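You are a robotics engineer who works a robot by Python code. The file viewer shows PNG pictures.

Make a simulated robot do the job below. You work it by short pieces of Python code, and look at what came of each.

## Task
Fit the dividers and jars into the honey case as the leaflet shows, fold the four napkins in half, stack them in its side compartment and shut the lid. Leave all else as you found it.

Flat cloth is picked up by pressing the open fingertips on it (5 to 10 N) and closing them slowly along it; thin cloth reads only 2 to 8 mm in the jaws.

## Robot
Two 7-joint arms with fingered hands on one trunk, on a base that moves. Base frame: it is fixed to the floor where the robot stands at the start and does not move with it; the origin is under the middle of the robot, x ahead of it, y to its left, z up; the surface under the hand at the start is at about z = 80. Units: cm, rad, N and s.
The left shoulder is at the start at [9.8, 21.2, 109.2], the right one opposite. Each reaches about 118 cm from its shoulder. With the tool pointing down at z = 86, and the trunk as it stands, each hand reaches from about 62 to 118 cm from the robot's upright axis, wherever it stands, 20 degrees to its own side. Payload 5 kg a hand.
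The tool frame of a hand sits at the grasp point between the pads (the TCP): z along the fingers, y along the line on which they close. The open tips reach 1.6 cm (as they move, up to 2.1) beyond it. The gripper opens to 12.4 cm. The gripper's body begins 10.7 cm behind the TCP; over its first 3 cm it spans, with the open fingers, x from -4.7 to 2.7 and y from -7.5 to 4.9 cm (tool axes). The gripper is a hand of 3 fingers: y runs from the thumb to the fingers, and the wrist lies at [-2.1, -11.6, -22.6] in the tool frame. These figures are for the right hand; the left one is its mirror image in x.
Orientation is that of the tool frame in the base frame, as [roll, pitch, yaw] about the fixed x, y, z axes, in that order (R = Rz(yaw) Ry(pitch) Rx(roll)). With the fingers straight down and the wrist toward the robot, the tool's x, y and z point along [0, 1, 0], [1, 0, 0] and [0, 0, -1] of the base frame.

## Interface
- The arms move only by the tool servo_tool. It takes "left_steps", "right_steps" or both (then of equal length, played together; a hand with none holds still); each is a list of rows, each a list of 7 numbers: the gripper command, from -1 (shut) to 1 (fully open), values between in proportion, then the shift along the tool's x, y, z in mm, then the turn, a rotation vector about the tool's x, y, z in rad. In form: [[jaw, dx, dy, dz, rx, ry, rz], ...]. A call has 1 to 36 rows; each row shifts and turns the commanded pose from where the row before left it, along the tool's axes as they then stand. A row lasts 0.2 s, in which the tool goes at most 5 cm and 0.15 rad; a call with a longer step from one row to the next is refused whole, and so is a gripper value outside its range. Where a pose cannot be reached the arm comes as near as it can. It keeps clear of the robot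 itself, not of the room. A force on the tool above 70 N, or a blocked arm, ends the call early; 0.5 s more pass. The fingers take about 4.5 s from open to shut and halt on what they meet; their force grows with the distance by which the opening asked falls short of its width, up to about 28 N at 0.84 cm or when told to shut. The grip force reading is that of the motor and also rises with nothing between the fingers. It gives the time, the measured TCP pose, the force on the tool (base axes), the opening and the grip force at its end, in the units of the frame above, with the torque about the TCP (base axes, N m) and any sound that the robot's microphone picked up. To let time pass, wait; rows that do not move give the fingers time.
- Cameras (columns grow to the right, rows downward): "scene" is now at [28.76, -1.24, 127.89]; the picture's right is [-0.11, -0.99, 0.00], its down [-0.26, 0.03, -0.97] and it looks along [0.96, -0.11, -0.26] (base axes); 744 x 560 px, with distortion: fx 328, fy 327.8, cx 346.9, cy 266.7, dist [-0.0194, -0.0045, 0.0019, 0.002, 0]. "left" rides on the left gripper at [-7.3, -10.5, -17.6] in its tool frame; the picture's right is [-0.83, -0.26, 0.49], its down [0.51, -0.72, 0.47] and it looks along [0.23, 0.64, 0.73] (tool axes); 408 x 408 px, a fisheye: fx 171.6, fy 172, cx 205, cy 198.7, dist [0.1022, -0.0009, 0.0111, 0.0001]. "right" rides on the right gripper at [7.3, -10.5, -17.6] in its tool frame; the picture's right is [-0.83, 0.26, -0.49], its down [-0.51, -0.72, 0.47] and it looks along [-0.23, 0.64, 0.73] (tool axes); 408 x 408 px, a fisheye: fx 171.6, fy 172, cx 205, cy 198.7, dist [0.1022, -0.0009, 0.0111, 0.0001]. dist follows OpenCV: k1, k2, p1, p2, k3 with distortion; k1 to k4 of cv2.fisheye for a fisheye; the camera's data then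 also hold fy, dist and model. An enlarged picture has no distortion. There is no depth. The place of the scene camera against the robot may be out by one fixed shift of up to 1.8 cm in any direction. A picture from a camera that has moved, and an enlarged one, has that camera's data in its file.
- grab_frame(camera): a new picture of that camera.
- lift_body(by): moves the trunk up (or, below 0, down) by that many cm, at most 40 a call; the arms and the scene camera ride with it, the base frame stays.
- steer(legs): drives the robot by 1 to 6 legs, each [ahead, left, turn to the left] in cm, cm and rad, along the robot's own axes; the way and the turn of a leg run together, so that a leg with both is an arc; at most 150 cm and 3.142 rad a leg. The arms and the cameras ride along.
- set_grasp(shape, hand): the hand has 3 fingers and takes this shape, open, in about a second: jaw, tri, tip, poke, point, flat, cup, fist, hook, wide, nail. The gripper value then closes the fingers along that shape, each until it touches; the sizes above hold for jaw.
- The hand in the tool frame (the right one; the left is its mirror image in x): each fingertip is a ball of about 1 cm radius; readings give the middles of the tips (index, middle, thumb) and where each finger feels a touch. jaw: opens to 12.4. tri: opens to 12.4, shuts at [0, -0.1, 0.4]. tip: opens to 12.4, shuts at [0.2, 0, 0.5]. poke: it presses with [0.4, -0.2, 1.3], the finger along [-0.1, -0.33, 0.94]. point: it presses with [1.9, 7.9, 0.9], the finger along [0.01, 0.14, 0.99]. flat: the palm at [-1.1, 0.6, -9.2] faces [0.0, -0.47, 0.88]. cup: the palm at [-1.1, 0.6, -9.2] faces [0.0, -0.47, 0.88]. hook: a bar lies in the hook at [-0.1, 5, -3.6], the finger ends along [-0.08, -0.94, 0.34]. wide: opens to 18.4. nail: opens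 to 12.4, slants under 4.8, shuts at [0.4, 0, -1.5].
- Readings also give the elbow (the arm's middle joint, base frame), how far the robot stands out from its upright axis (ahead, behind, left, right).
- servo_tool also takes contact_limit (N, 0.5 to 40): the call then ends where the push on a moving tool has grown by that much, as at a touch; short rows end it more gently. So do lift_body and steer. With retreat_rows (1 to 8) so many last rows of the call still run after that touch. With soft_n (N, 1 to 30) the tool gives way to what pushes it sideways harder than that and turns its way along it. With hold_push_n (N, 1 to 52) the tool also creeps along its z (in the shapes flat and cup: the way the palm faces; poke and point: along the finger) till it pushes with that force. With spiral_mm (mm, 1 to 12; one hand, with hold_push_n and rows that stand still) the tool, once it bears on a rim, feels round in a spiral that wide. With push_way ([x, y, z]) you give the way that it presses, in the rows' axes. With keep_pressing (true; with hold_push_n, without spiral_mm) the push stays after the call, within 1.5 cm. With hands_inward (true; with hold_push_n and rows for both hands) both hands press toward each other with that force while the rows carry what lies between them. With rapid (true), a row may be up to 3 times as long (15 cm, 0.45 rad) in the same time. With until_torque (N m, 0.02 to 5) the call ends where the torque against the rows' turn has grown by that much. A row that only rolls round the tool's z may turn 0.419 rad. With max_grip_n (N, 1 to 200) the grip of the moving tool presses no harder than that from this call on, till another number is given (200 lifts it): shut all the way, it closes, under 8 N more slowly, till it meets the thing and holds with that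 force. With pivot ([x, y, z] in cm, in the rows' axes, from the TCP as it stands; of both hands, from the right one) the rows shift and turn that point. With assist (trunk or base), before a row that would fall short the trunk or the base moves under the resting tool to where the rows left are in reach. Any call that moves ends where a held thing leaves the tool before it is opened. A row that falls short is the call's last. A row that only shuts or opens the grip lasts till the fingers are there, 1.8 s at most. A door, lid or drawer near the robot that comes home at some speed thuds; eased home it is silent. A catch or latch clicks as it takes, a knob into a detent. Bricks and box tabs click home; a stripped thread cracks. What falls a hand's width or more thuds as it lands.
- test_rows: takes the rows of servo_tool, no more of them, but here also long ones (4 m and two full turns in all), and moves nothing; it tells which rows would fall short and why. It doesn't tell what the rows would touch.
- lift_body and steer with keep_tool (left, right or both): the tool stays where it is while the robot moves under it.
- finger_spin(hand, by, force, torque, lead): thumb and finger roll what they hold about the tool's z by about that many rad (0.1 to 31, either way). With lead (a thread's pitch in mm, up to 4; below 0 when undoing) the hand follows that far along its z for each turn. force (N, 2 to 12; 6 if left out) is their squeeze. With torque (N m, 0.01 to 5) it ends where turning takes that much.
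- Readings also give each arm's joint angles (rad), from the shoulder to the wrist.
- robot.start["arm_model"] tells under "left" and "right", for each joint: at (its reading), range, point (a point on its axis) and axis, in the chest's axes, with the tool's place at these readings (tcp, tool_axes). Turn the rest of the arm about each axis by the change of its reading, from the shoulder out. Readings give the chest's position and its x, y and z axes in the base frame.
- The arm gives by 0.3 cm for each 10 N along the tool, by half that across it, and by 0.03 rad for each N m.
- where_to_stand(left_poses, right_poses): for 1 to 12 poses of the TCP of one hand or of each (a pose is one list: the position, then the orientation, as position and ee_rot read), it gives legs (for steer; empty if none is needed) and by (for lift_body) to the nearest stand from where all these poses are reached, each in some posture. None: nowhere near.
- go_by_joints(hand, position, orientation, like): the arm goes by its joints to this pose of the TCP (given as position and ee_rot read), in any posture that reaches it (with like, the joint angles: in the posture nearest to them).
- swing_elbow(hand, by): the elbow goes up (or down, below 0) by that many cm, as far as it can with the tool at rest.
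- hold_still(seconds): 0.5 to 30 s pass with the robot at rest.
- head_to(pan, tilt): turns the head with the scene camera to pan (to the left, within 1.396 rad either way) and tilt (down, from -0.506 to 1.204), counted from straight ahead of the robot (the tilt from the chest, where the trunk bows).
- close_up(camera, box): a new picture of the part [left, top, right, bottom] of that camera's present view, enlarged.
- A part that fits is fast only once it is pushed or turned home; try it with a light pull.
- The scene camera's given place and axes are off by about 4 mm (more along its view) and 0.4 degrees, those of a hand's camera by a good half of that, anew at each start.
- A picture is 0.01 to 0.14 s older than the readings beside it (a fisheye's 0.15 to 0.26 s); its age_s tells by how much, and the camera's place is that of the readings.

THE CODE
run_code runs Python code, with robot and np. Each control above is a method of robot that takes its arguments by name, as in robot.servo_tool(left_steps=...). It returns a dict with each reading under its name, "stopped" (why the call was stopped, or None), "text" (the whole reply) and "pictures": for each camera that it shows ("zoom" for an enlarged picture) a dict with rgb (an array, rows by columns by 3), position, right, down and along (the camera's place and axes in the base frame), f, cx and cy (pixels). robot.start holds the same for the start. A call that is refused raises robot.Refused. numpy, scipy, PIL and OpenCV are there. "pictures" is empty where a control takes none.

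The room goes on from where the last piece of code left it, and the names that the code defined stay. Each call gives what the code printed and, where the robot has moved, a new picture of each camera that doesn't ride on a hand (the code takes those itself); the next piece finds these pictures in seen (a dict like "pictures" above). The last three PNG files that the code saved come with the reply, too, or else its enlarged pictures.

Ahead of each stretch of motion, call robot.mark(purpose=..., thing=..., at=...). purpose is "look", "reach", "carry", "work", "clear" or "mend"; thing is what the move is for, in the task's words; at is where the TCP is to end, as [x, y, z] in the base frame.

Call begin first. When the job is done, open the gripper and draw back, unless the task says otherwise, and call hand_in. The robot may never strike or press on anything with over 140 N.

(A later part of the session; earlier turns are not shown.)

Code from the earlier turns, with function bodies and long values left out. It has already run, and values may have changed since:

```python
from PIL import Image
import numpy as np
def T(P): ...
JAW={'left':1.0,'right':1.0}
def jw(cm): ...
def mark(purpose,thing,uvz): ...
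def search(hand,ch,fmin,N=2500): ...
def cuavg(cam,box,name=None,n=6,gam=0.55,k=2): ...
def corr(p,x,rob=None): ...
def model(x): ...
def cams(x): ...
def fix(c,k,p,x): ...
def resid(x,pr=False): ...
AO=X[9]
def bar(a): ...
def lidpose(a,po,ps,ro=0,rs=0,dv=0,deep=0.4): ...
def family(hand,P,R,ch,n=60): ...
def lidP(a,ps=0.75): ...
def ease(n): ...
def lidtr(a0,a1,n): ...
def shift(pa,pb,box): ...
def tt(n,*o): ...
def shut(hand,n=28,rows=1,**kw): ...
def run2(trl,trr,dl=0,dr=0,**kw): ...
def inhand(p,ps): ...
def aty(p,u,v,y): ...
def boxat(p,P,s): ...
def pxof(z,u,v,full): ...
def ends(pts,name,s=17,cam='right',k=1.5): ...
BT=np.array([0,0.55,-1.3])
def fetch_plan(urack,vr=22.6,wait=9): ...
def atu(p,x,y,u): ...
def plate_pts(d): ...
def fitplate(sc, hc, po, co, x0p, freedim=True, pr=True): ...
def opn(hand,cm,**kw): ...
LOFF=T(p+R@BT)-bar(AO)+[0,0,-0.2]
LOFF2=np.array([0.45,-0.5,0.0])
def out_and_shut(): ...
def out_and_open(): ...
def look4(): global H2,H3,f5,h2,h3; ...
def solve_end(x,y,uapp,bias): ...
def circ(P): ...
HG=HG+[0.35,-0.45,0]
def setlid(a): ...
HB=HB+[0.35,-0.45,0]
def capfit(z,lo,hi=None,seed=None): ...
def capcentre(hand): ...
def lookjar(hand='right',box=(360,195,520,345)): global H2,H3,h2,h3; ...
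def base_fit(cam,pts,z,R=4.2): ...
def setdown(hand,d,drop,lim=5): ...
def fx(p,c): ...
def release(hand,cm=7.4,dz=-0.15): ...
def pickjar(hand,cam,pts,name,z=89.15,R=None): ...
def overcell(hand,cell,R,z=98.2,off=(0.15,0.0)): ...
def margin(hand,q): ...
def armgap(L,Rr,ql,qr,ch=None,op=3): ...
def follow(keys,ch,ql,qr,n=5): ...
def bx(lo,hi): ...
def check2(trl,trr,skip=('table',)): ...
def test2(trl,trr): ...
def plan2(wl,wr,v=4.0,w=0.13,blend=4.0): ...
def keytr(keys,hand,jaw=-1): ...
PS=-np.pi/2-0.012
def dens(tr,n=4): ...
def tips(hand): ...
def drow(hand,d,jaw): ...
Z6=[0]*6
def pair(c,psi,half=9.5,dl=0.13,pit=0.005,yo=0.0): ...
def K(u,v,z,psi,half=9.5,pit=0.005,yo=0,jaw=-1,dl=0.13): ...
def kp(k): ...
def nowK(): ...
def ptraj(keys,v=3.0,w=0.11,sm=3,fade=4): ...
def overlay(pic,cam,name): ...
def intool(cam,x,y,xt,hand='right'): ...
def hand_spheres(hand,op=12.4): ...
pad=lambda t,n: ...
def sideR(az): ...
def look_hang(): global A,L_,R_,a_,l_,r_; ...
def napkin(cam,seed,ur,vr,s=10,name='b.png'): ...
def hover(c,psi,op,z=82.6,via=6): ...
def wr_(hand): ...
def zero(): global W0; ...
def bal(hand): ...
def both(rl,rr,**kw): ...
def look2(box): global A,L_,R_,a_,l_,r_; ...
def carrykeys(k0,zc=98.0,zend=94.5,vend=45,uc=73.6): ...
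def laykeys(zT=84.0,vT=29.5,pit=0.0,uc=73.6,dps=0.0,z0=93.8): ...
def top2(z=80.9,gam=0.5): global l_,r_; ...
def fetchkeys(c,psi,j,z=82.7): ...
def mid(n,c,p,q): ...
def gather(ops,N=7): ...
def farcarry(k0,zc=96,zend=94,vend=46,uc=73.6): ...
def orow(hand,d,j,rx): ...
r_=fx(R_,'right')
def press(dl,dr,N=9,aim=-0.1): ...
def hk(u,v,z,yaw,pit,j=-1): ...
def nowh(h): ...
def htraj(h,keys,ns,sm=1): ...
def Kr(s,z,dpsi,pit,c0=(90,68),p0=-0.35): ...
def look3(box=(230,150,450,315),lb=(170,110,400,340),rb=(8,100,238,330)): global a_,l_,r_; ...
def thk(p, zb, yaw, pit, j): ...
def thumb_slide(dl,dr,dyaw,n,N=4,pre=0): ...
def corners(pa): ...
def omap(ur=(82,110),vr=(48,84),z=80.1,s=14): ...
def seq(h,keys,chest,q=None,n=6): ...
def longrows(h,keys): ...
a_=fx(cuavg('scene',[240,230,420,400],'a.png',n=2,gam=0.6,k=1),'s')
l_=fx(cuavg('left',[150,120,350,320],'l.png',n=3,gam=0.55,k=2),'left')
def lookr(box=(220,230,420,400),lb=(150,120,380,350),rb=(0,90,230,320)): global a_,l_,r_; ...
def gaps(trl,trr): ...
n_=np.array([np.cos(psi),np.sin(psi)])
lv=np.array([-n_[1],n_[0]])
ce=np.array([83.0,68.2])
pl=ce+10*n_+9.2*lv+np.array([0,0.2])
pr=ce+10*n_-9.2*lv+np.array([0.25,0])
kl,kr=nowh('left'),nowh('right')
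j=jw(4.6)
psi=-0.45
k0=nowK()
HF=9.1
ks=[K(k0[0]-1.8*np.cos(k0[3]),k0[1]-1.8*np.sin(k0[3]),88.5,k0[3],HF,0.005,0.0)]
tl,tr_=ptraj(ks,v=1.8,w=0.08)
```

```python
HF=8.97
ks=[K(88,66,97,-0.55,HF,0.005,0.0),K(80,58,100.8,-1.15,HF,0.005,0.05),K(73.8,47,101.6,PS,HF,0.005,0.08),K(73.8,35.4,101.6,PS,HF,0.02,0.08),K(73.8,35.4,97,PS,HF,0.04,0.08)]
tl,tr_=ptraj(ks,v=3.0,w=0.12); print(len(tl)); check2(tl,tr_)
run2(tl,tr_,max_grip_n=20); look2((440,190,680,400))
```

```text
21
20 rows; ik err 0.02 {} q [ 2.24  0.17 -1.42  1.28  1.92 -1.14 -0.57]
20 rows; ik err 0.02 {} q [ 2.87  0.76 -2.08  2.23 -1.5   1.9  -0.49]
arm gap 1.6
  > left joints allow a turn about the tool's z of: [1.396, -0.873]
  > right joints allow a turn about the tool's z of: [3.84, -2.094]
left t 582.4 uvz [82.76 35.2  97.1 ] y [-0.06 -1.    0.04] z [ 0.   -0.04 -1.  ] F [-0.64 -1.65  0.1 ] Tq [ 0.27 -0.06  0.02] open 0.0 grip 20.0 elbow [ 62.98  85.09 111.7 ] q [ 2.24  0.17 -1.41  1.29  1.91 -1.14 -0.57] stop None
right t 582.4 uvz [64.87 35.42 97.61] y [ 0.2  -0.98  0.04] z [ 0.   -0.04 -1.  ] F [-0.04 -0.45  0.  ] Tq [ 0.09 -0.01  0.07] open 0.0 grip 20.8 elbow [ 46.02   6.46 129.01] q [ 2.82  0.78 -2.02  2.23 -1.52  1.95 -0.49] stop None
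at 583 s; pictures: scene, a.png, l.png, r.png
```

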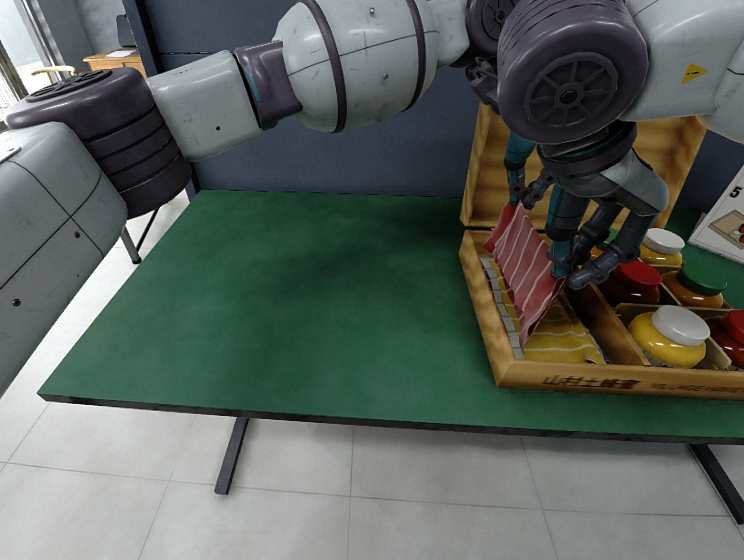

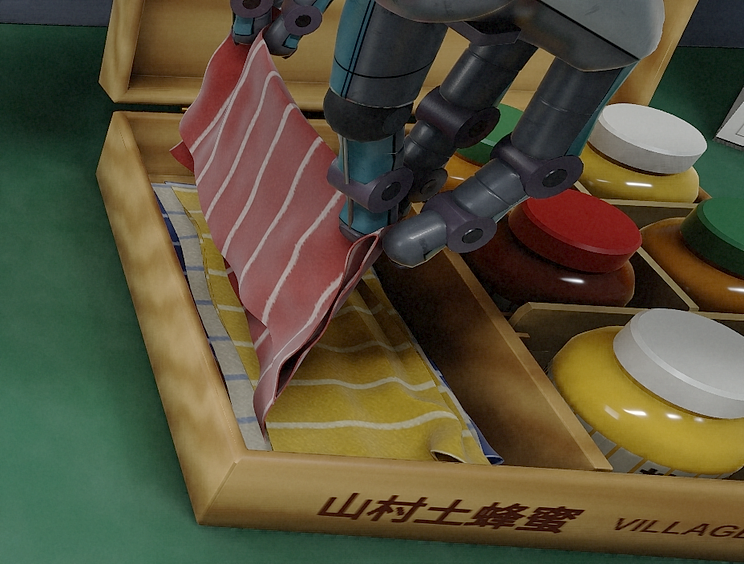

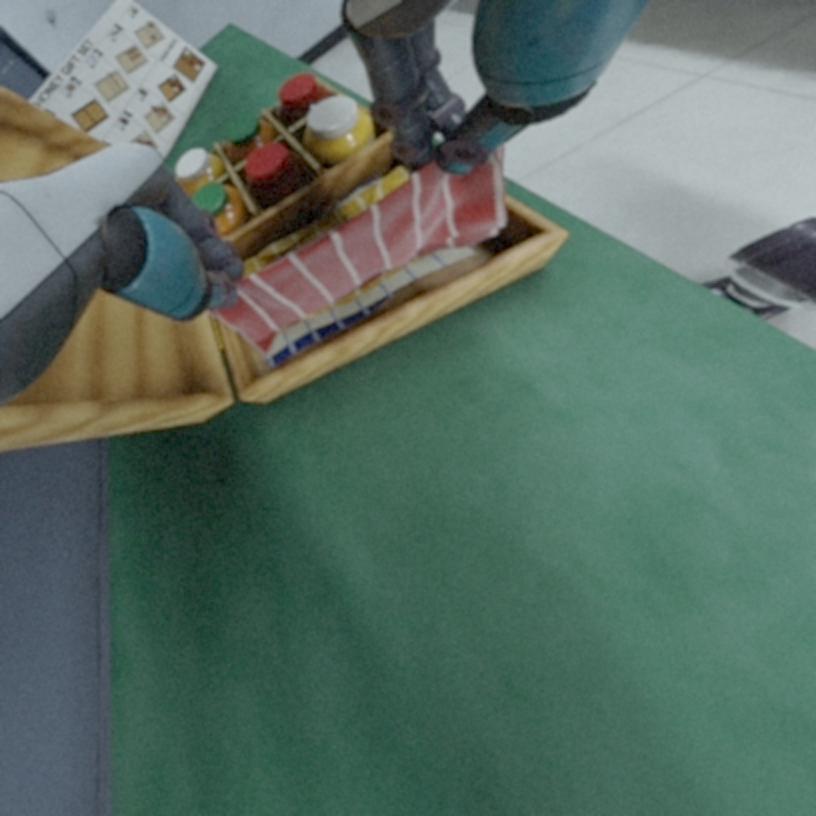

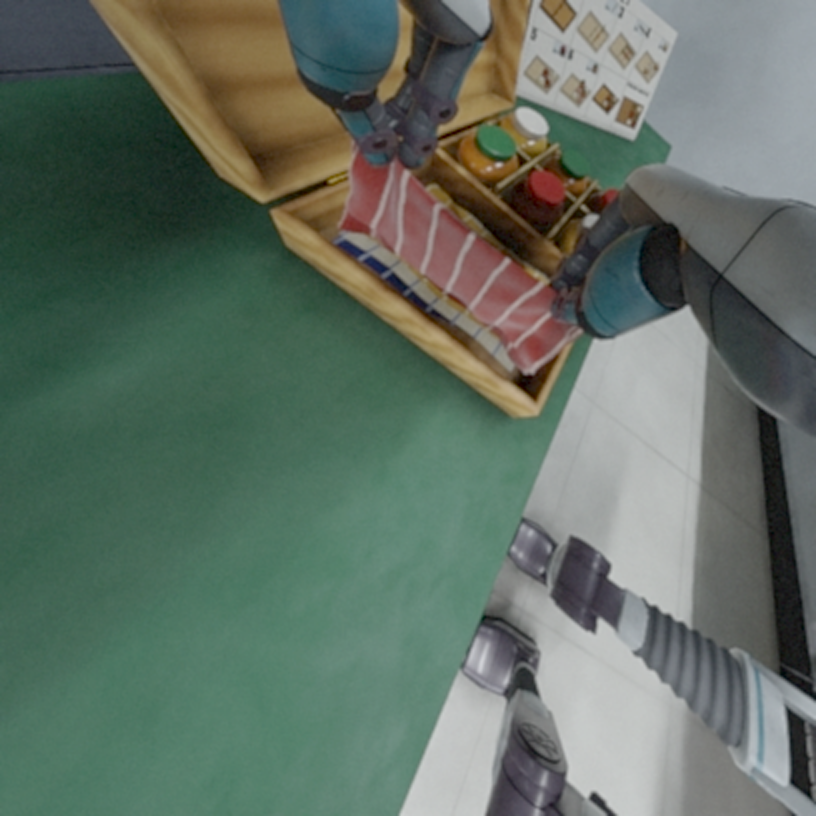

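```python
tt('B near',(a_,262,428),(l_,497,236),(r_,527,377)); tt('B far',(a_,170,150),(l_,264,352),(r_,338,230))
YL,YR=nowh('left')[3],nowh('right')[3]
tl=htraj('left',[hk(82.9,35.6,95.0,YL,0.05),hk(82.9,35.6,92.0,YL,0.12),hk(82.9,32.5,90.7,YL,0.17),hk(82.9,29.6,88.1,YL,0.22),hk(82.9,28.0,85.5,YL,0.27)],[2,3,3,3,3])
tr_=htraj('right',[hk(65.1,35.2,95.5,YR,0.05),hk(65.1,35.2,92.6,YR,0.12),hk(65.1,32.3,91.3,YR,0.17),hk(65.1,29.6,88.7,YR,0.22),hk(65.1,28.1,86.1,YR,0.25)],[2,3,3,3,3])
check2(tl,tr_)
run2(tl,tr_,max_grip_n=20); top2(82.3)
Image.fromarray(l_['rgb']).save('l.png'); Image.fromarray(r_['rgb']).save('r.png')
```

```text
B near [61.34 37.92 84.84] [0.46, 0.69, 0.29]
B far [85.05 37.31 85.36] [0.89, 0.64, 0.42]
14 rows; ik err 0.02 {'lid': 2.5, 'wL': 5.3, 'wR': 2.9, 'part': 2.5, 'pRL': 3.2} q [ 2.01  0.12 -1.39  1.24  1.89 -0.9  -0.72]
14 rows; ik err 0.03 {'wL': 6.0, 'wF': 3.6, 'part': 2.6, 'pFL': 3.2, 'pML': 5.8} q [ 2.69  0.79 -2.25  2.29 -1.84  1.95 -0.39]
arm gap 1.6
  > left joints allow a turn about the tool's z of: [1.222, -1.571]
  > right joints allow a turn about the tool's z of: [3.84, -2.094]
left t 587.3 uvz [82.95 28.11 85.54] y [-0.06 -0.96  0.27] z [-0.01 -0.27 -0.96] F [-0.62 -1.43  0.  ] Tq [ 0.2  -0.06  0.04] open 0.0 grip 20.3 elbow [ 62.5   82.43 100.9 ] q [ 2.01  0.12 -1.38  1.24  1.89 -0.9  -0.72] stop None
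right t 587.3 uvz [65.09 28.1  86.05] y [ 0.2  -0.95  0.25] z [ 0.05 -0.24 -0.97] F [ 0.03 -0.63  0.  ] Tq [0.1  0.03 0.05] open 0.0 grip 20.1 elbow [ 48.1    5.56 123.7 ] q [ 2.68  0.8  -2.24  2.29 -1.85  1.96 -0.4 ] stop None
at 587 s; pictures: scene, a.png, l.png, r.png
```

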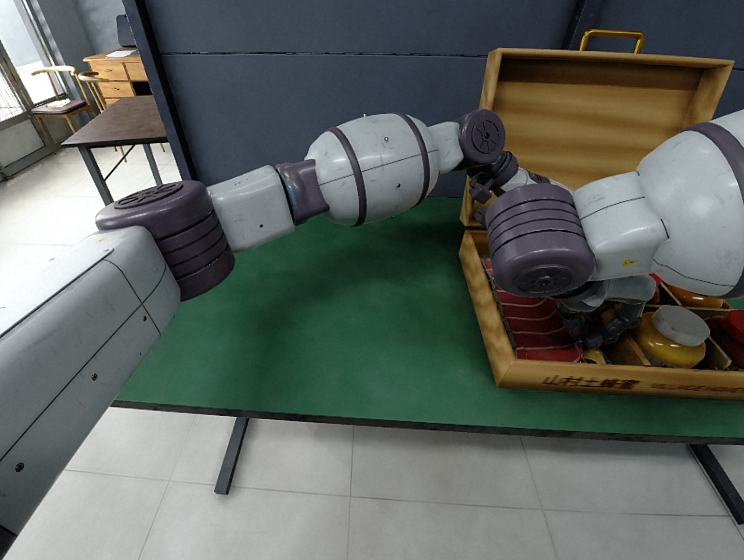

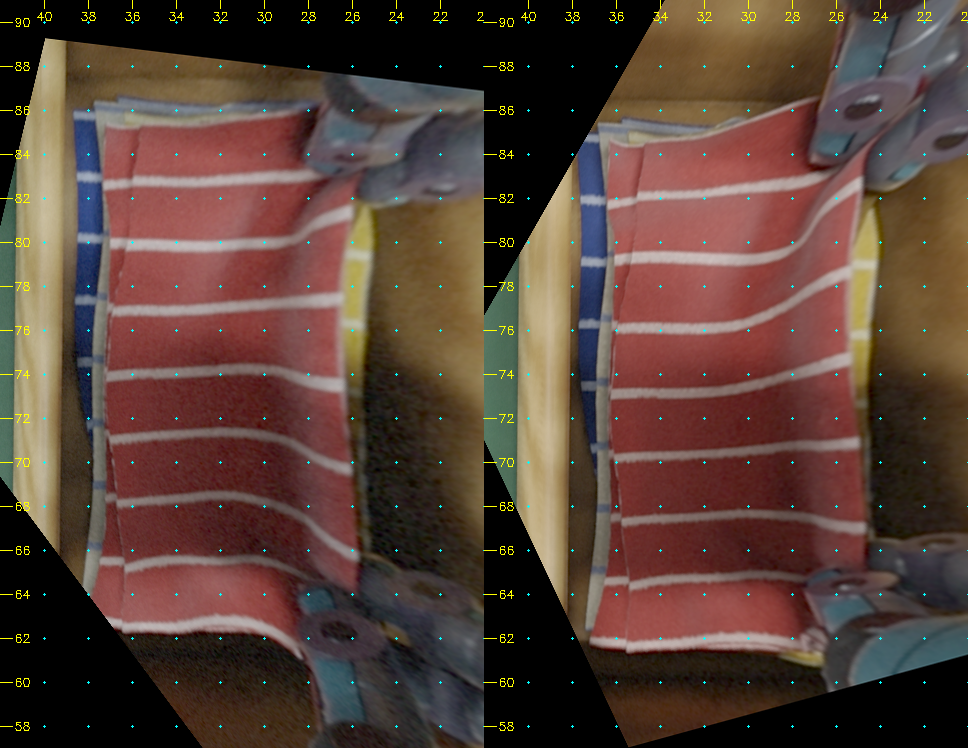

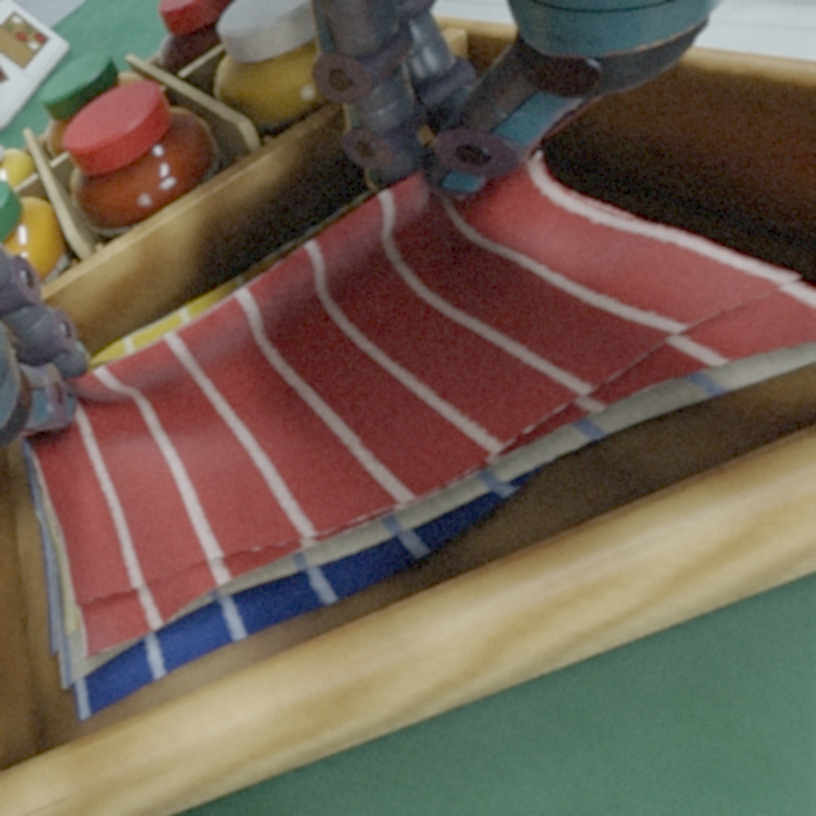

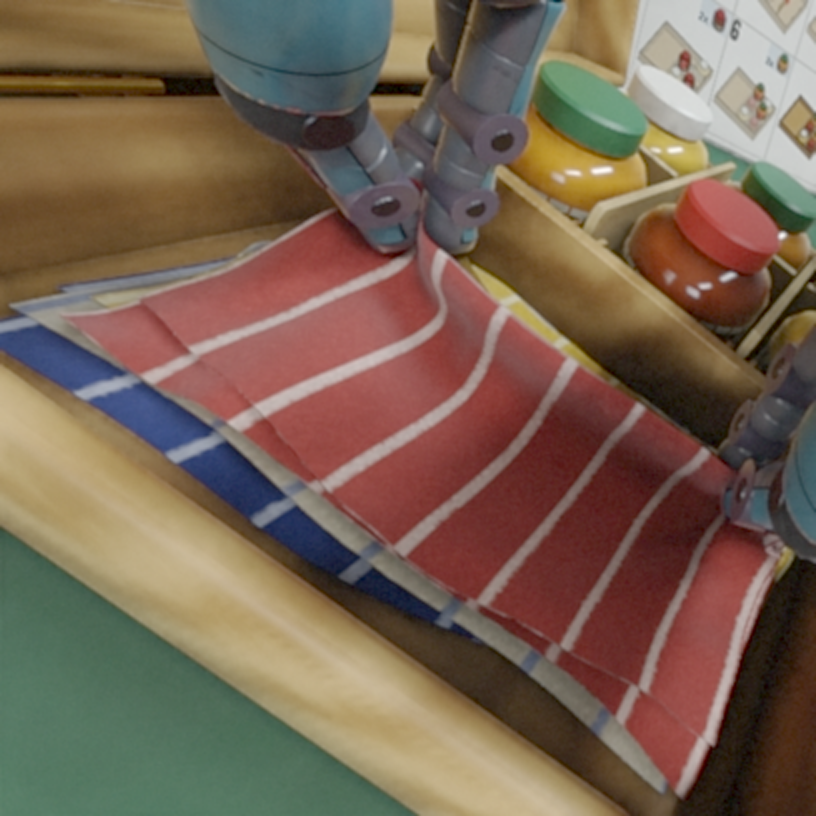

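```python
j=jw(3.4); mark('clear','red napkin',(74,31,92))
both([orow('left',(0,0.4,0.4),j,-0.08),[j]+Z6],[orow('right',(0,0.4,0.4),j,-0.08),[j]+Z6])
tl=htraj('left',[hk(82.8,28.8,88.6,YL,0.3,j),hk(82.4,30.5,92,YL,0.15,j)],[2,2])
tr_=htraj('right',[hk(64.9,29.0,89.2,YR,0.3,j),hk(64.4,31,92.6,YR,0.15,j)],[2,2])
check2(tl,tr_); run2(tl,tr_); top2(82.5)
Image.fromarray(l_['rgb']).save('l.png'); Image.fromarray(r_['rgb']).save('r.png')
```

```text
> left joints allow a turn about the tool's z of: [1.571, -0.524]
  > right joints allow a turn about the tool's z of: [3.84, -2.094]
left t 588.7 uvz [82.87 28.49 85.81] y [-0.06 -0.94  0.34] z [-0.02 -0.34 -0.94] F [-0.62 -1.43 -0.1 ] Tq [ 0.17 -0.07  0.06] open 3.54 grip 0.1 elbow [62.11 83.99 99.4 ] q [ 1.97  0.15 -1.35  1.27  1.93 -0.86 -0.76] stop None
right t 588.7 uvz [65.15 28.46 86.48] y [ 0.19 -0.93  0.32] z [ 0.06 -0.32 -0.95] F [-0.21 -0.3  -0.1 ] Tq [0.04 0.01 0.03] open 3.43 grip 0.0 elbow [ 49.8    7.84 124.5 ] q [ 2.68  0.74 -2.26  2.29 -1.84  2.01 -0.35] stop None
4 rows; ik err 0.03 {'lid': 2.8, 'wL': 4.4, 'wR': 3.0, 'part': 2.4, 'pRL': 3.1} q [ 2.14  0.13 -1.42  1.27  1.9  -1.01 -0.61]
4 rows; ik err 0.04 {'wL': 5.0, 'wF': 4.0, 'part': 2.3, 'pFL': 2.8, 'pML': 5.7} q [ 2.78  0.82 -2.14  2.29 -1.68  1.96 -0.45]
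arm gap 2.5
  > left joints allow a turn about the tool's z of: [1.222, -1.222]
  > right joints allow a turn about the tool's z of: [3.84, -2.094]
left t 590.6 uvz [82.39 30.48 92.11] y [-0.06 -0.99  0.15] z [-0.01 -0.15 -0.99] F [-0.62 -1.43  0.1 ] Tq [ 0.22 -0.1   0.04] open 3.54 grip 0.1 elbow [ 63.24  83.05 107.41] q [ 2.15  0.13 -1.41  1.27  1.9  -1.01 -0.61] stop None
right t 590.6 uvz [64.31 31.02 92.63] y [ 0.2  -0.97  0.15] z [ 0.03 -0.15 -0.99] F [-0.3  -0.33  0.  ] Tq [0.06 0.   0.03] open 3.43 grip 0.1 elbow [ 45.91   5.12 126.91] q [ 2.78  0.82 -2.13  2.29 -1.68  1.96 -0.45] stop None
at 591 s; pictures: scene, a.png, l.png, r.png
```

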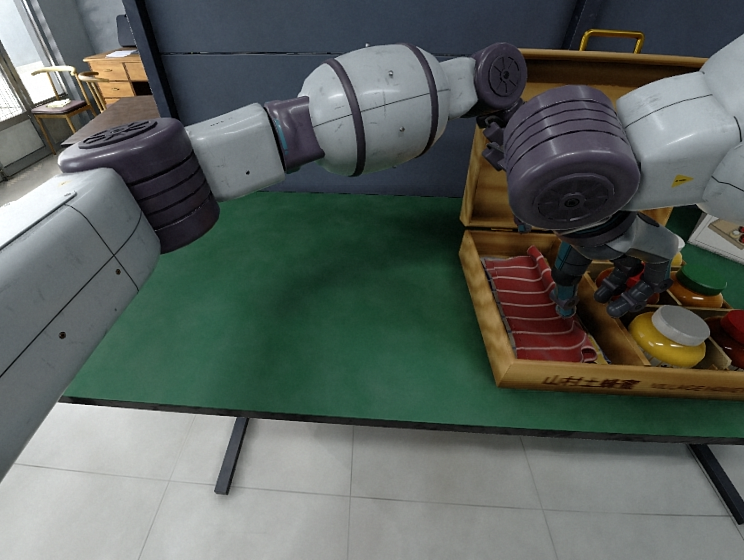

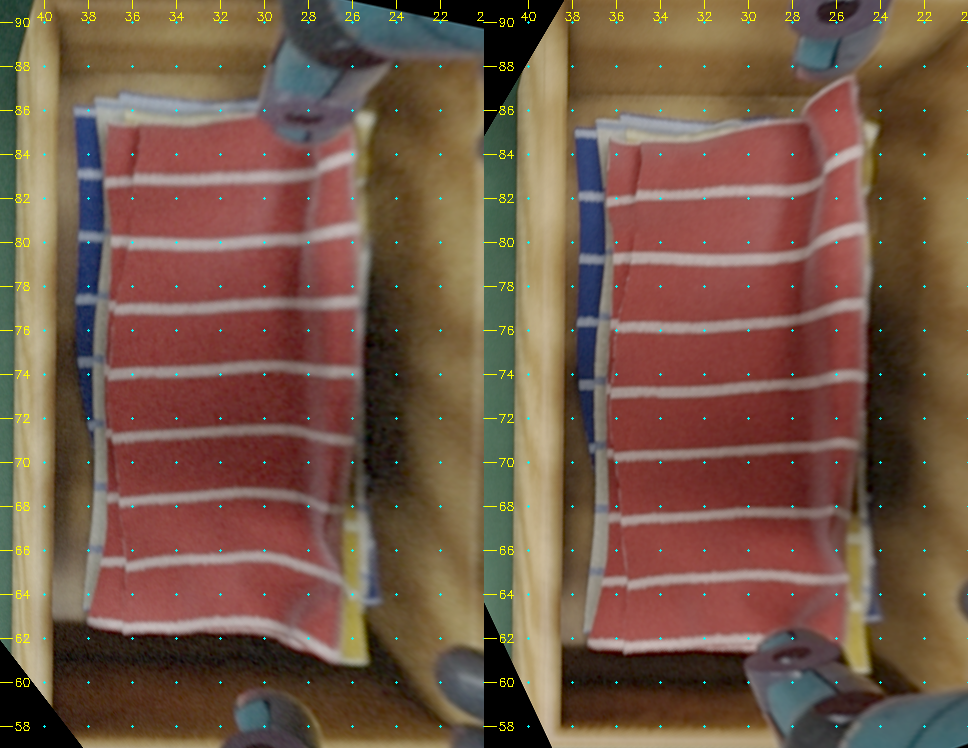

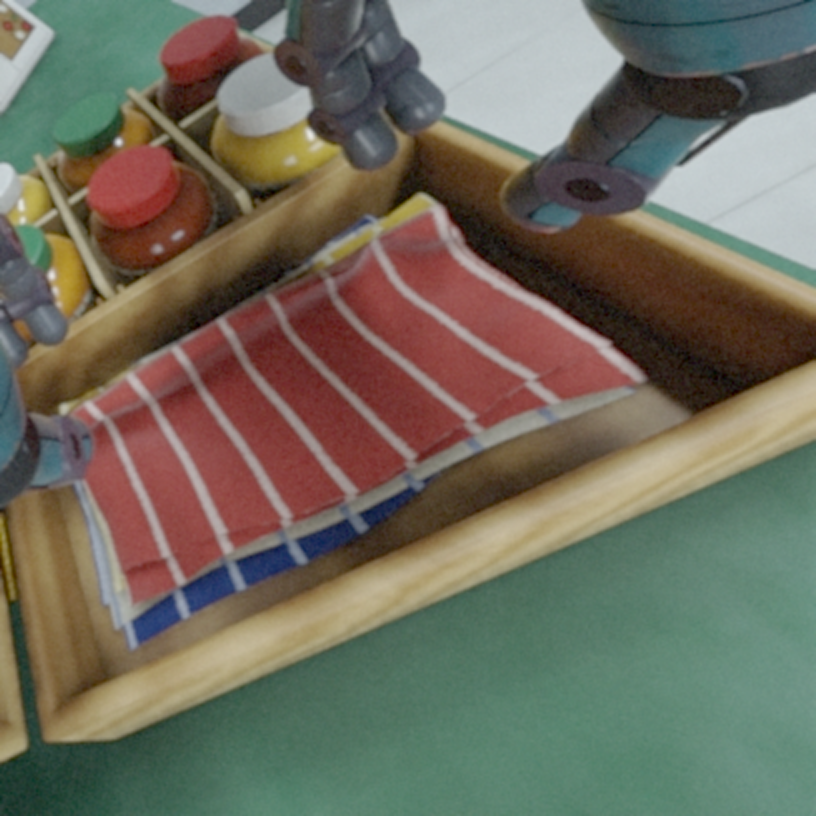

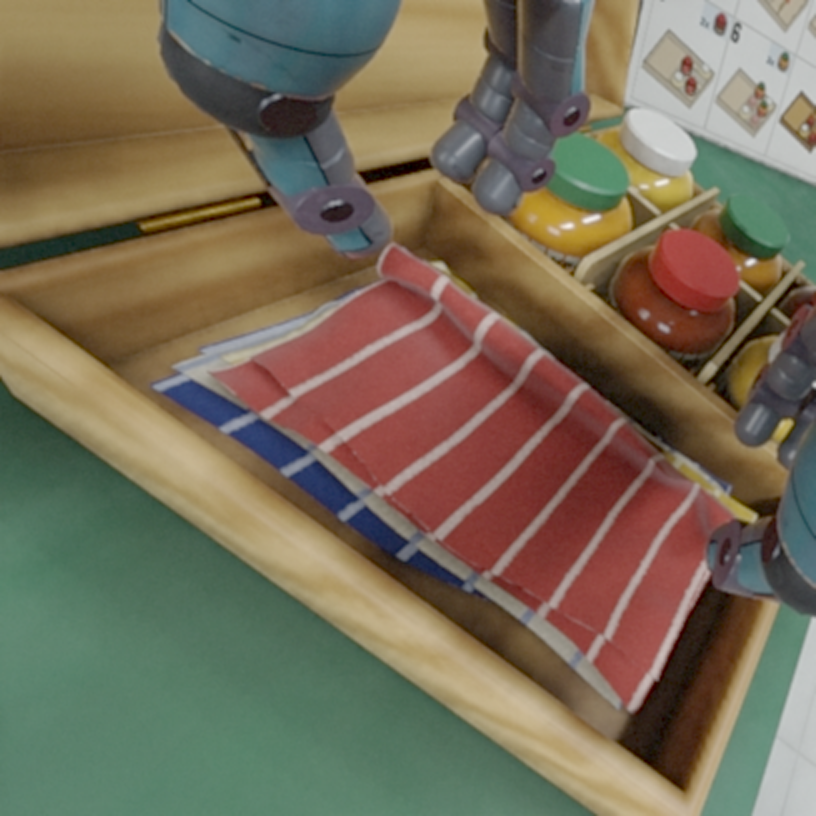

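```python
z1=fx(cuavg('scene',[480,235,570,303],'z1.png',n=4,gam=0.55,k=1),'s')
z2=fx(cuavg('scene',[530,310,620,378],'z2.png',n=4,gam=0.55,k=1),'s')
z3=fx(cuavg('right',[100,150,170,220],'z3.png',n=4,gam=0.55,k=2),'right')
```

```text
at 591 s; pictures: z1.png, z2.png, z3.png
```

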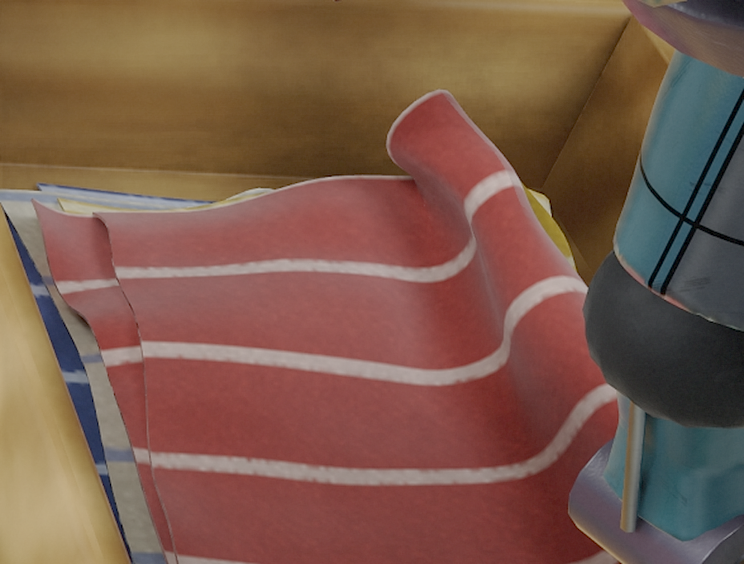

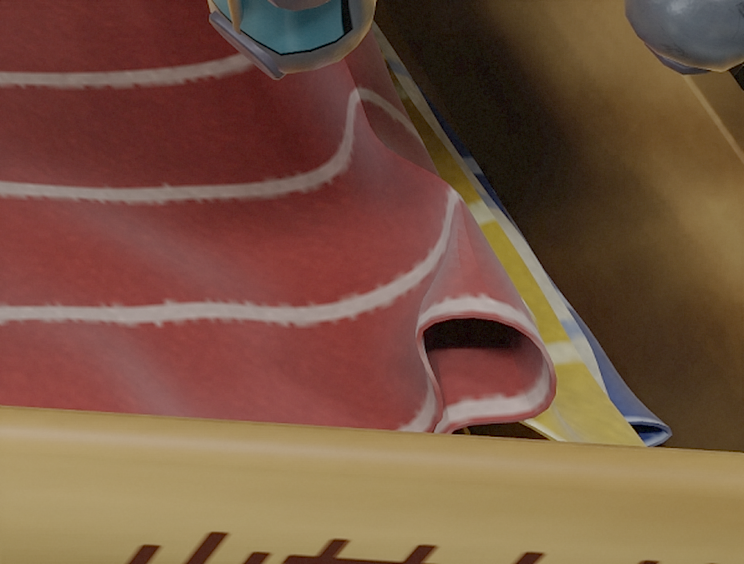

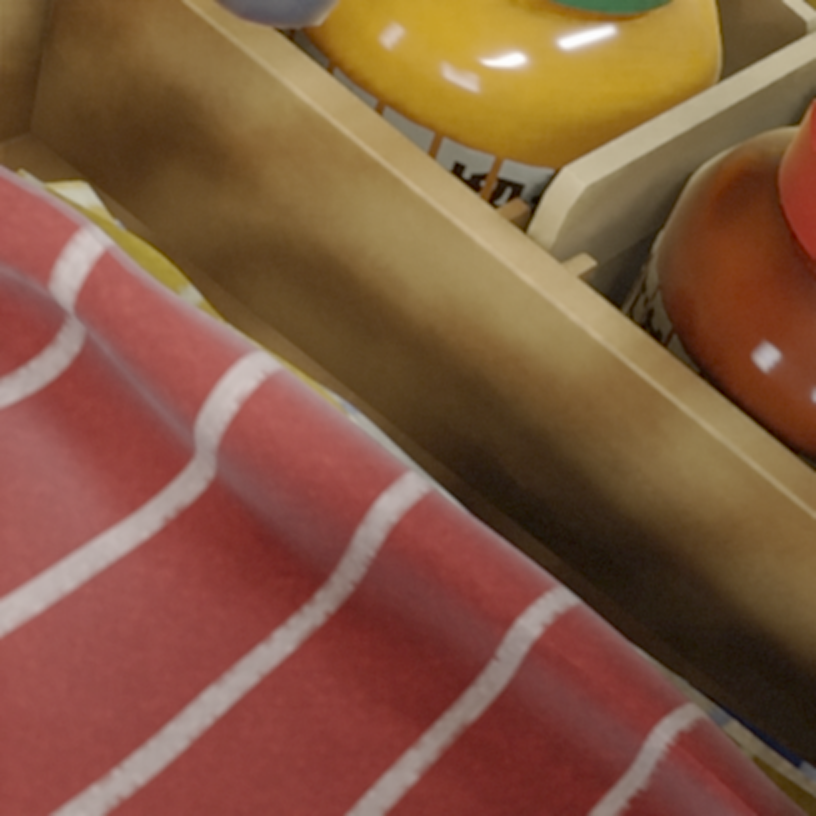

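```python
tt('end top',(z1,441,91),(r_,393,244)); tt('S8 top',(z1,505,178),(z3,92,238),(l_,88,402)); tt('S7',(z1,565,284),(z3,255,360),(l_,132,374)); tt('S6',(z3,415,482),(l_,177,347)); tt('S5',(z3,562,595),(l_,222,320)); tt('S4',(z3,690,712),(l_,272,296)); tt('S3',(z2,358,92),(l_,330,274),(r_,655,462)); tt('S2',(z2,452,192),(l_,376,240),(r_,697,487)); tt('near end',(z2,470,305),(l_,440,210))
tt('flat',(z1,40,200),(r_,214,374),(l_,135,603));
```

```text
end top [85.04 27.68 85.74] [0.08, 0.08]
S8 top [83.1  26.79 84.53] [0.38, 0.28, 0.55]
S7 [80.08 26.36 84.02] [0.32, 0.24, 0.51]
S6 [77.08 25.63 82.81] [0.38, 0.38]
S5 [73.91 25.52 82.66] [0.4, 0.4]
S4 [70.79 26.06 82.95] [0.42, 0.42]
S3 [67.86 27.41 84.09] [0.41, 0.54, 0.2]
S2 [65.11 27.29 84.57] [0.51, 0.59, 0.16]
near end [62.42 28.26 84.96] [0.33, 0.33]
flat [85.14 36.24 81.89] [0.49, 0.31, 0.75]
at 591 s; pictures: none, as the robot has not moved
```

```python
j=jw(0.8)
tl=htraj('left',[hk(83.3,32.2,87.5,YL,0.2,j),hk(83.5,31.5,84.8,YL,0.24,j),hk(83.5,28.8,84.6,YL,0.28,j),hk(83.5,26.9,84.7,YL,0.33,j)],[3,2,3,3])
tr_=htraj('right',[hk(64.2,32.4,88.1,YR,0.2,j),hk(64.2,31.7,85.4,YR,0.24,j),hk(64.2,29.0,85.2,YR,0.28,j),hk(64.2,27.1,85.3,YR,0.31,j)],[3,2,3,3])
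check2(tl,tr_); test2(tl,tr_)
```

```text
11 rows; ik err 0.04 {'lid': 1.5, 'wL': 3.1, 'wR': 2.2, 'part': 1.1, 'pML': 5.9, 'pRL': 2.2} q [ 1.97  0.1  -1.36  1.2   1.92 -0.87 -0.78]
11 rows; ik err 0.04 {'wL': 3.5, 'wF': 2.7, 'part': 1.3, 'pFL': 2.1, 'pML': 5.5} q [ 2.68  0.78 -2.29  2.31 -1.87  1.99 -0.35]
arm gap 2.6
every row is in reach
left fingertips at the last pose, as now bent (base frame): [[85.8, -7.5, 85.1], [87.9, -8.6, 85.0], [88.7, -3.1, 83.4]]
right fingertips at the last pose, as now bent (base frame): [[70.0, -1.0, 85.7], [67.7, -0.6, 85.6], [70.2, 4.3, 84.0]]
at 591 s; pictures: scene
```

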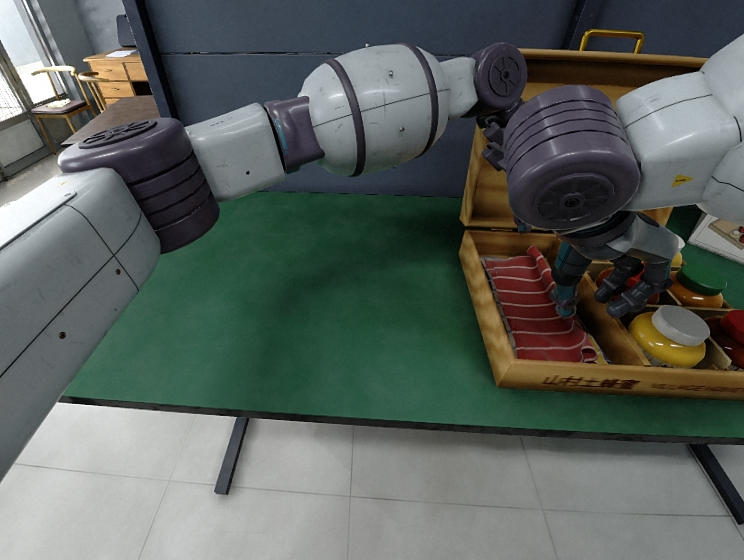

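```python
j=jw(1.3)
tl=htraj('left',[hk(83.0,32.2,87.5,YL,0.2,j),hk(83.2,31.5,84.9,YL,0.24,j)],[3,2])
tr_=htraj('right',[hk(64.3,32.4,88.1,YR,0.2,j),hk(64.3,31.7,85.5,YR,0.24,j)],[3,2])
mark('work','red napkin',(73.8,27.2,84.8)); run2(tl,tr_)
tl=htraj('left',[hk(83.2,29,84.6,YL,0.28,j),hk(83.2,27.2,84.7,YL,0.33,j)],[3,3])
tr_=htraj('right',[hk(64.3,29.2,85.2,YR,0.28,j),hk(64.3,27.4,85.3,YR,0.31,j)],[3,3])
check2(tl,tr_); run2(tl,tr_,contact_limit=5); top2(82.5)
Image.fromarray(l_['rgb']).save('l.png'); Image.fromarray(r_['rgb']).save('r.png')
```

```text
> left joints allow a turn about the tool's z of: [1.396, -1.396]
  > right joints allow a turn about the tool's z of: [3.84, -2.269]
left t 592.7 uvz [83.27 31.5  84.82] y [-0.06 -0.97  0.24] z [-0.02 -0.24 -0.97] F [-0.57 -1.3   0.3 ] Tq [ 0.2  -0.08  0.05] open 1.33 grip 0.0 elbow [ 62.37  84.96 101.11] q [ 2.01  0.17 -1.4   1.27  1.91 -0.93 -0.73] stop None
right t 592.7 uvz [64.38 31.75 85.5 ] y [ 0.2  -0.95  0.24] z [ 0.05 -0.24 -0.97] F [-0.34 -0.24 -0.3 ] Tq [ 0.02 -0.02  0.04] open 1.16 grip 0.1 elbow [ 50.7    8.74 124.2 ] q [ 2.66  0.72 -2.21  2.29 -1.77  1.96 -0.31] stop None
6 rows; ik err 0.01 {'lid': 1.9, 'wL': 2.7, 'wR': 2.5, 'part': 1.3, 'pML': 5.8, 'pRL': 2.3} q [ 1.97  0.11 -1.36  1.22  1.92 -0.87 -0.77]
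6 rows; ik err 0.04 {'wL': 3.1, 'wF': 2.9, 'part': 1.4, 'pFL': 2.2, 'pML': 5.5} q [ 2.68  0.77 -2.28  2.31 -1.86  1.98 -0.35]
arm gap 3.8
  > left_touch: [-, [1.56, 4.09, 0.13], -]
  > left joints allow a turn about the tool's z of: [1.222, -0.524]
  > right joints allow a turn about the tool's z of: [3.84, -2.094]
left t 595.0 uvz [83.2  27.27 84.69] y [-0.07 -0.94  0.32] z [-0.01 -0.32 -0.95] F [0.04 0.45 0.4 ] Tq [-0.06 -0.01  0.01] open 1.33 grip 0.1 elbow [62.21 82.31 99.41] q [ 1.98  0.11 -1.37  1.22  1.92 -0.87 -0.78] stop None
right t 595.0 uvz [64.31 27.37 85.24] y [ 0.19 -0.93  0.3 ] z [ 0.06 -0.29 -0.95] F [-0.02  0.32  0.  ] Tq [-0.04  0.   -0.01] open 1.16 grip 0.0 elbow [ 48.75   6.33 123.68] q [ 2.68  0.78 -2.28  2.31 -1.87  1.99 -0.35] stop None
at 595 s; pictures: scene, a.png, l.png, r.png
```

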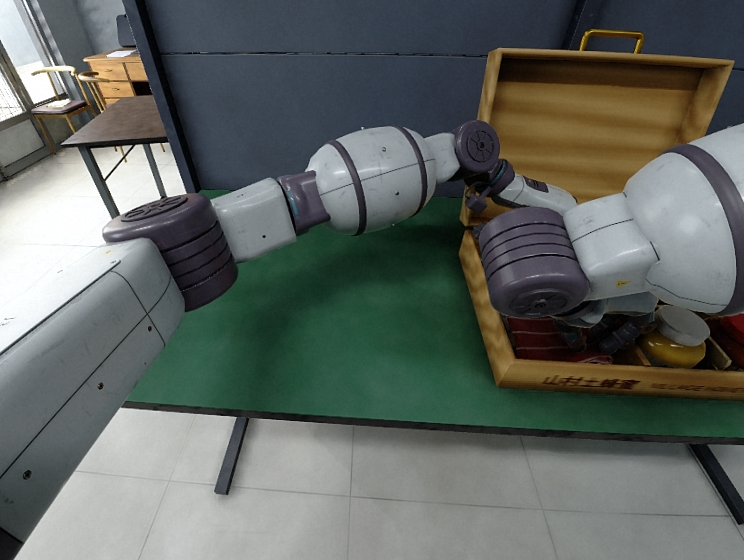

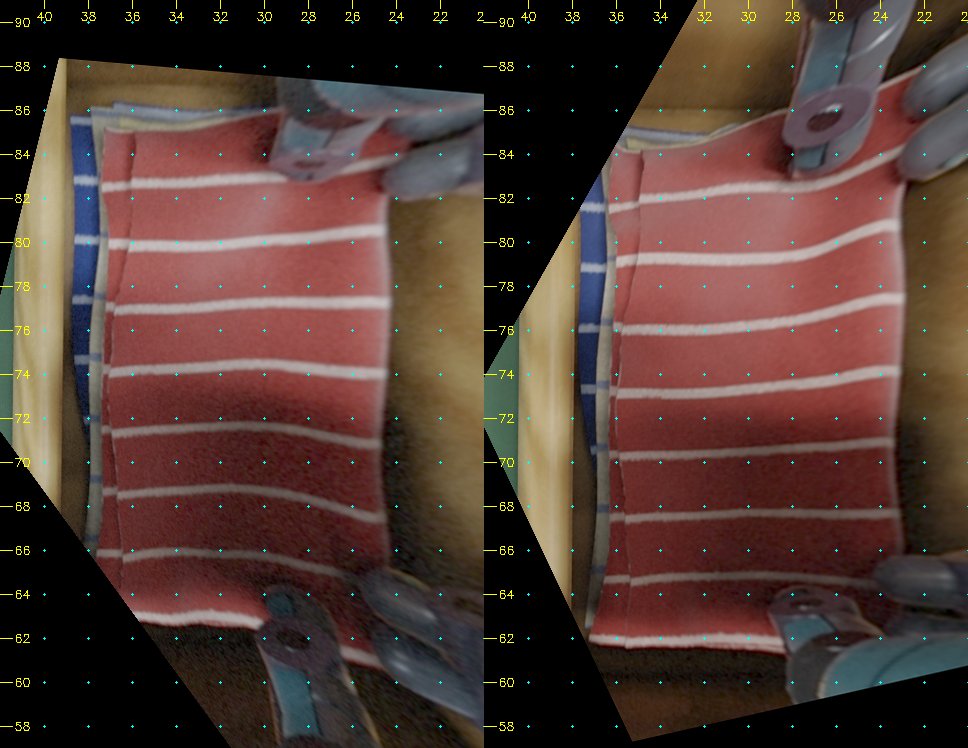

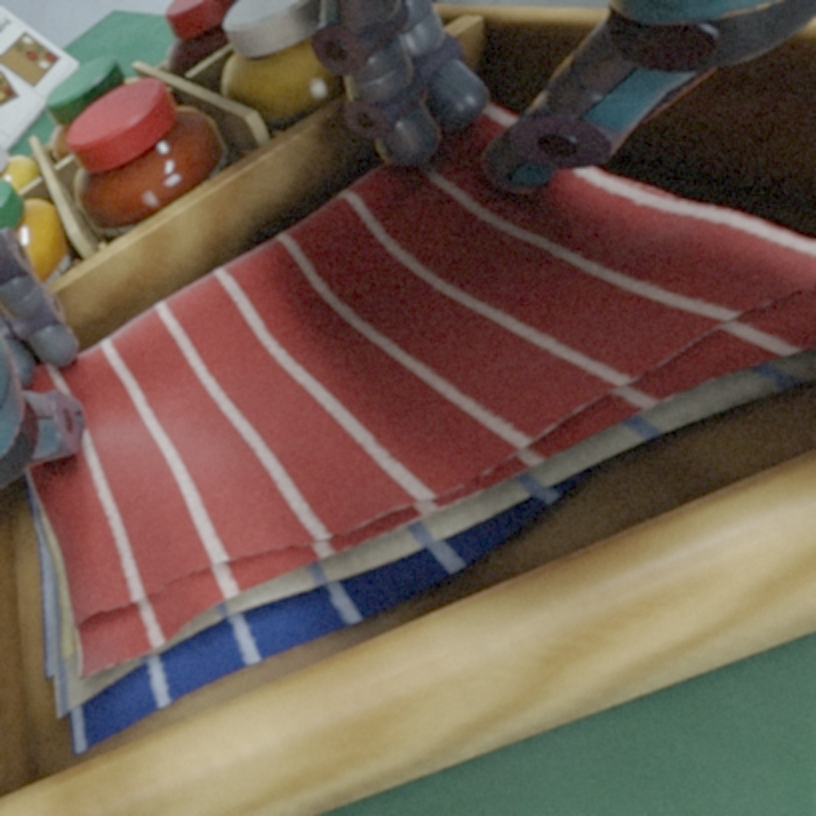

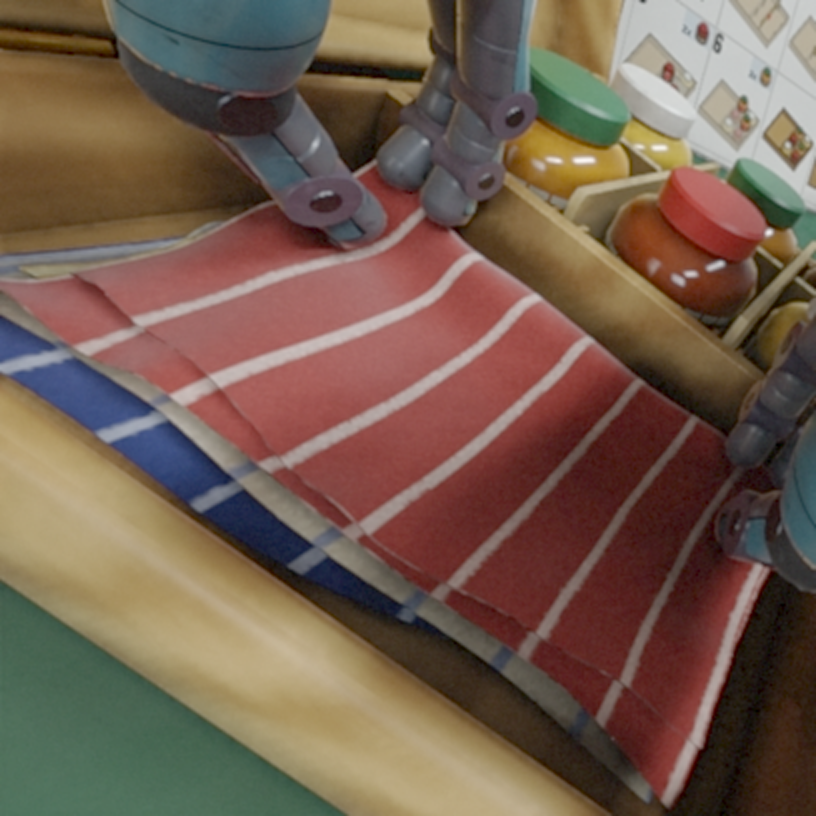

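```python
j=JAW['left']; mark('clear','red napkin',(73,31,94))
tl=htraj('left',[hk(83.0,27.8,88.2,YL,0.31,j),hk(82.0,30.5,94,YL,0.15,j)],[2,3])
tr_=htraj('right',[hk(64.3,27.9,88.8,YR,0.3,j),hk(63.8,30.5,94.6,YR,0.15,j)],[2,3])
check2(tl,tr_); run2(tl,tr_); top2(82.5)
z1=fx(cuavg('scene',[470,235,630,375],'z1.png',n=3,gam=0.55,k=1),'s')
Image.fromarray(r_['rgb']).save('r.png')
print(HG,HB,LOFF,LOFF2,BT,AO)
```

```text
5 rows; ik err 0.04 {'lid': 1.9, 'wL': 5.1, 'wR': 2.6, 'part': 1.3, 'pML': 5.7, 'pRL': 2.3} q [ 2.17  0.13 -1.41  1.28  1.91 -1.02 -0.59]
5 rows; ik err 0.00 {'wL': 5.8, 'wF': 2.9, 'part': 1.4, 'pFL': 2.1, 'pML': 5.5} q [ 2.82  0.84 -2.12  2.3  -1.65  1.98 -0.47]
arm gap 2.6
  > left joints allow a turn about the tool's z of: [1.396, -1.396]
  > right joints allow a turn about the tool's z of: [3.84, -2.094]
left t 596.4 uvz [82.04 30.5  93.99] y [-0.05 -0.99  0.15] z [-0.02 -0.15 -0.99] F [-0.13  0.06 -0.2 ] Tq [-0.01 -0.02  0.01] open 1.33 grip 0.1 elbow [ 63.15  83.22 108.2 ] q [ 2.16  0.13 -1.4   1.28  1.9  -1.03 -0.58] stop None
right t 596.4 uvz [63.76 30.51 94.68] y [ 0.2  -0.97  0.15] z [ 0.03 -0.15 -0.99] F [-0.06 -0.13 -0.2 ] Tq [ 0.   -0.01  0.01] open 1.16 grip 0.2 elbow [ 44.83   4.6  127.7 ] q [ 2.82  0.83 -2.12  2.3  -1.66  1.98 -0.47] stop None
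[89.23 21.26 86.22] [100.05  21.26 118.3 ] [ 0.41 -0.65 -0.45] [ 0.45 -0.5   0.  ] [ 0.    0.55 -1.3 ] 1.8363175285703555
at 596 s; pictures: scene, a.png, z1.png, r.png
```

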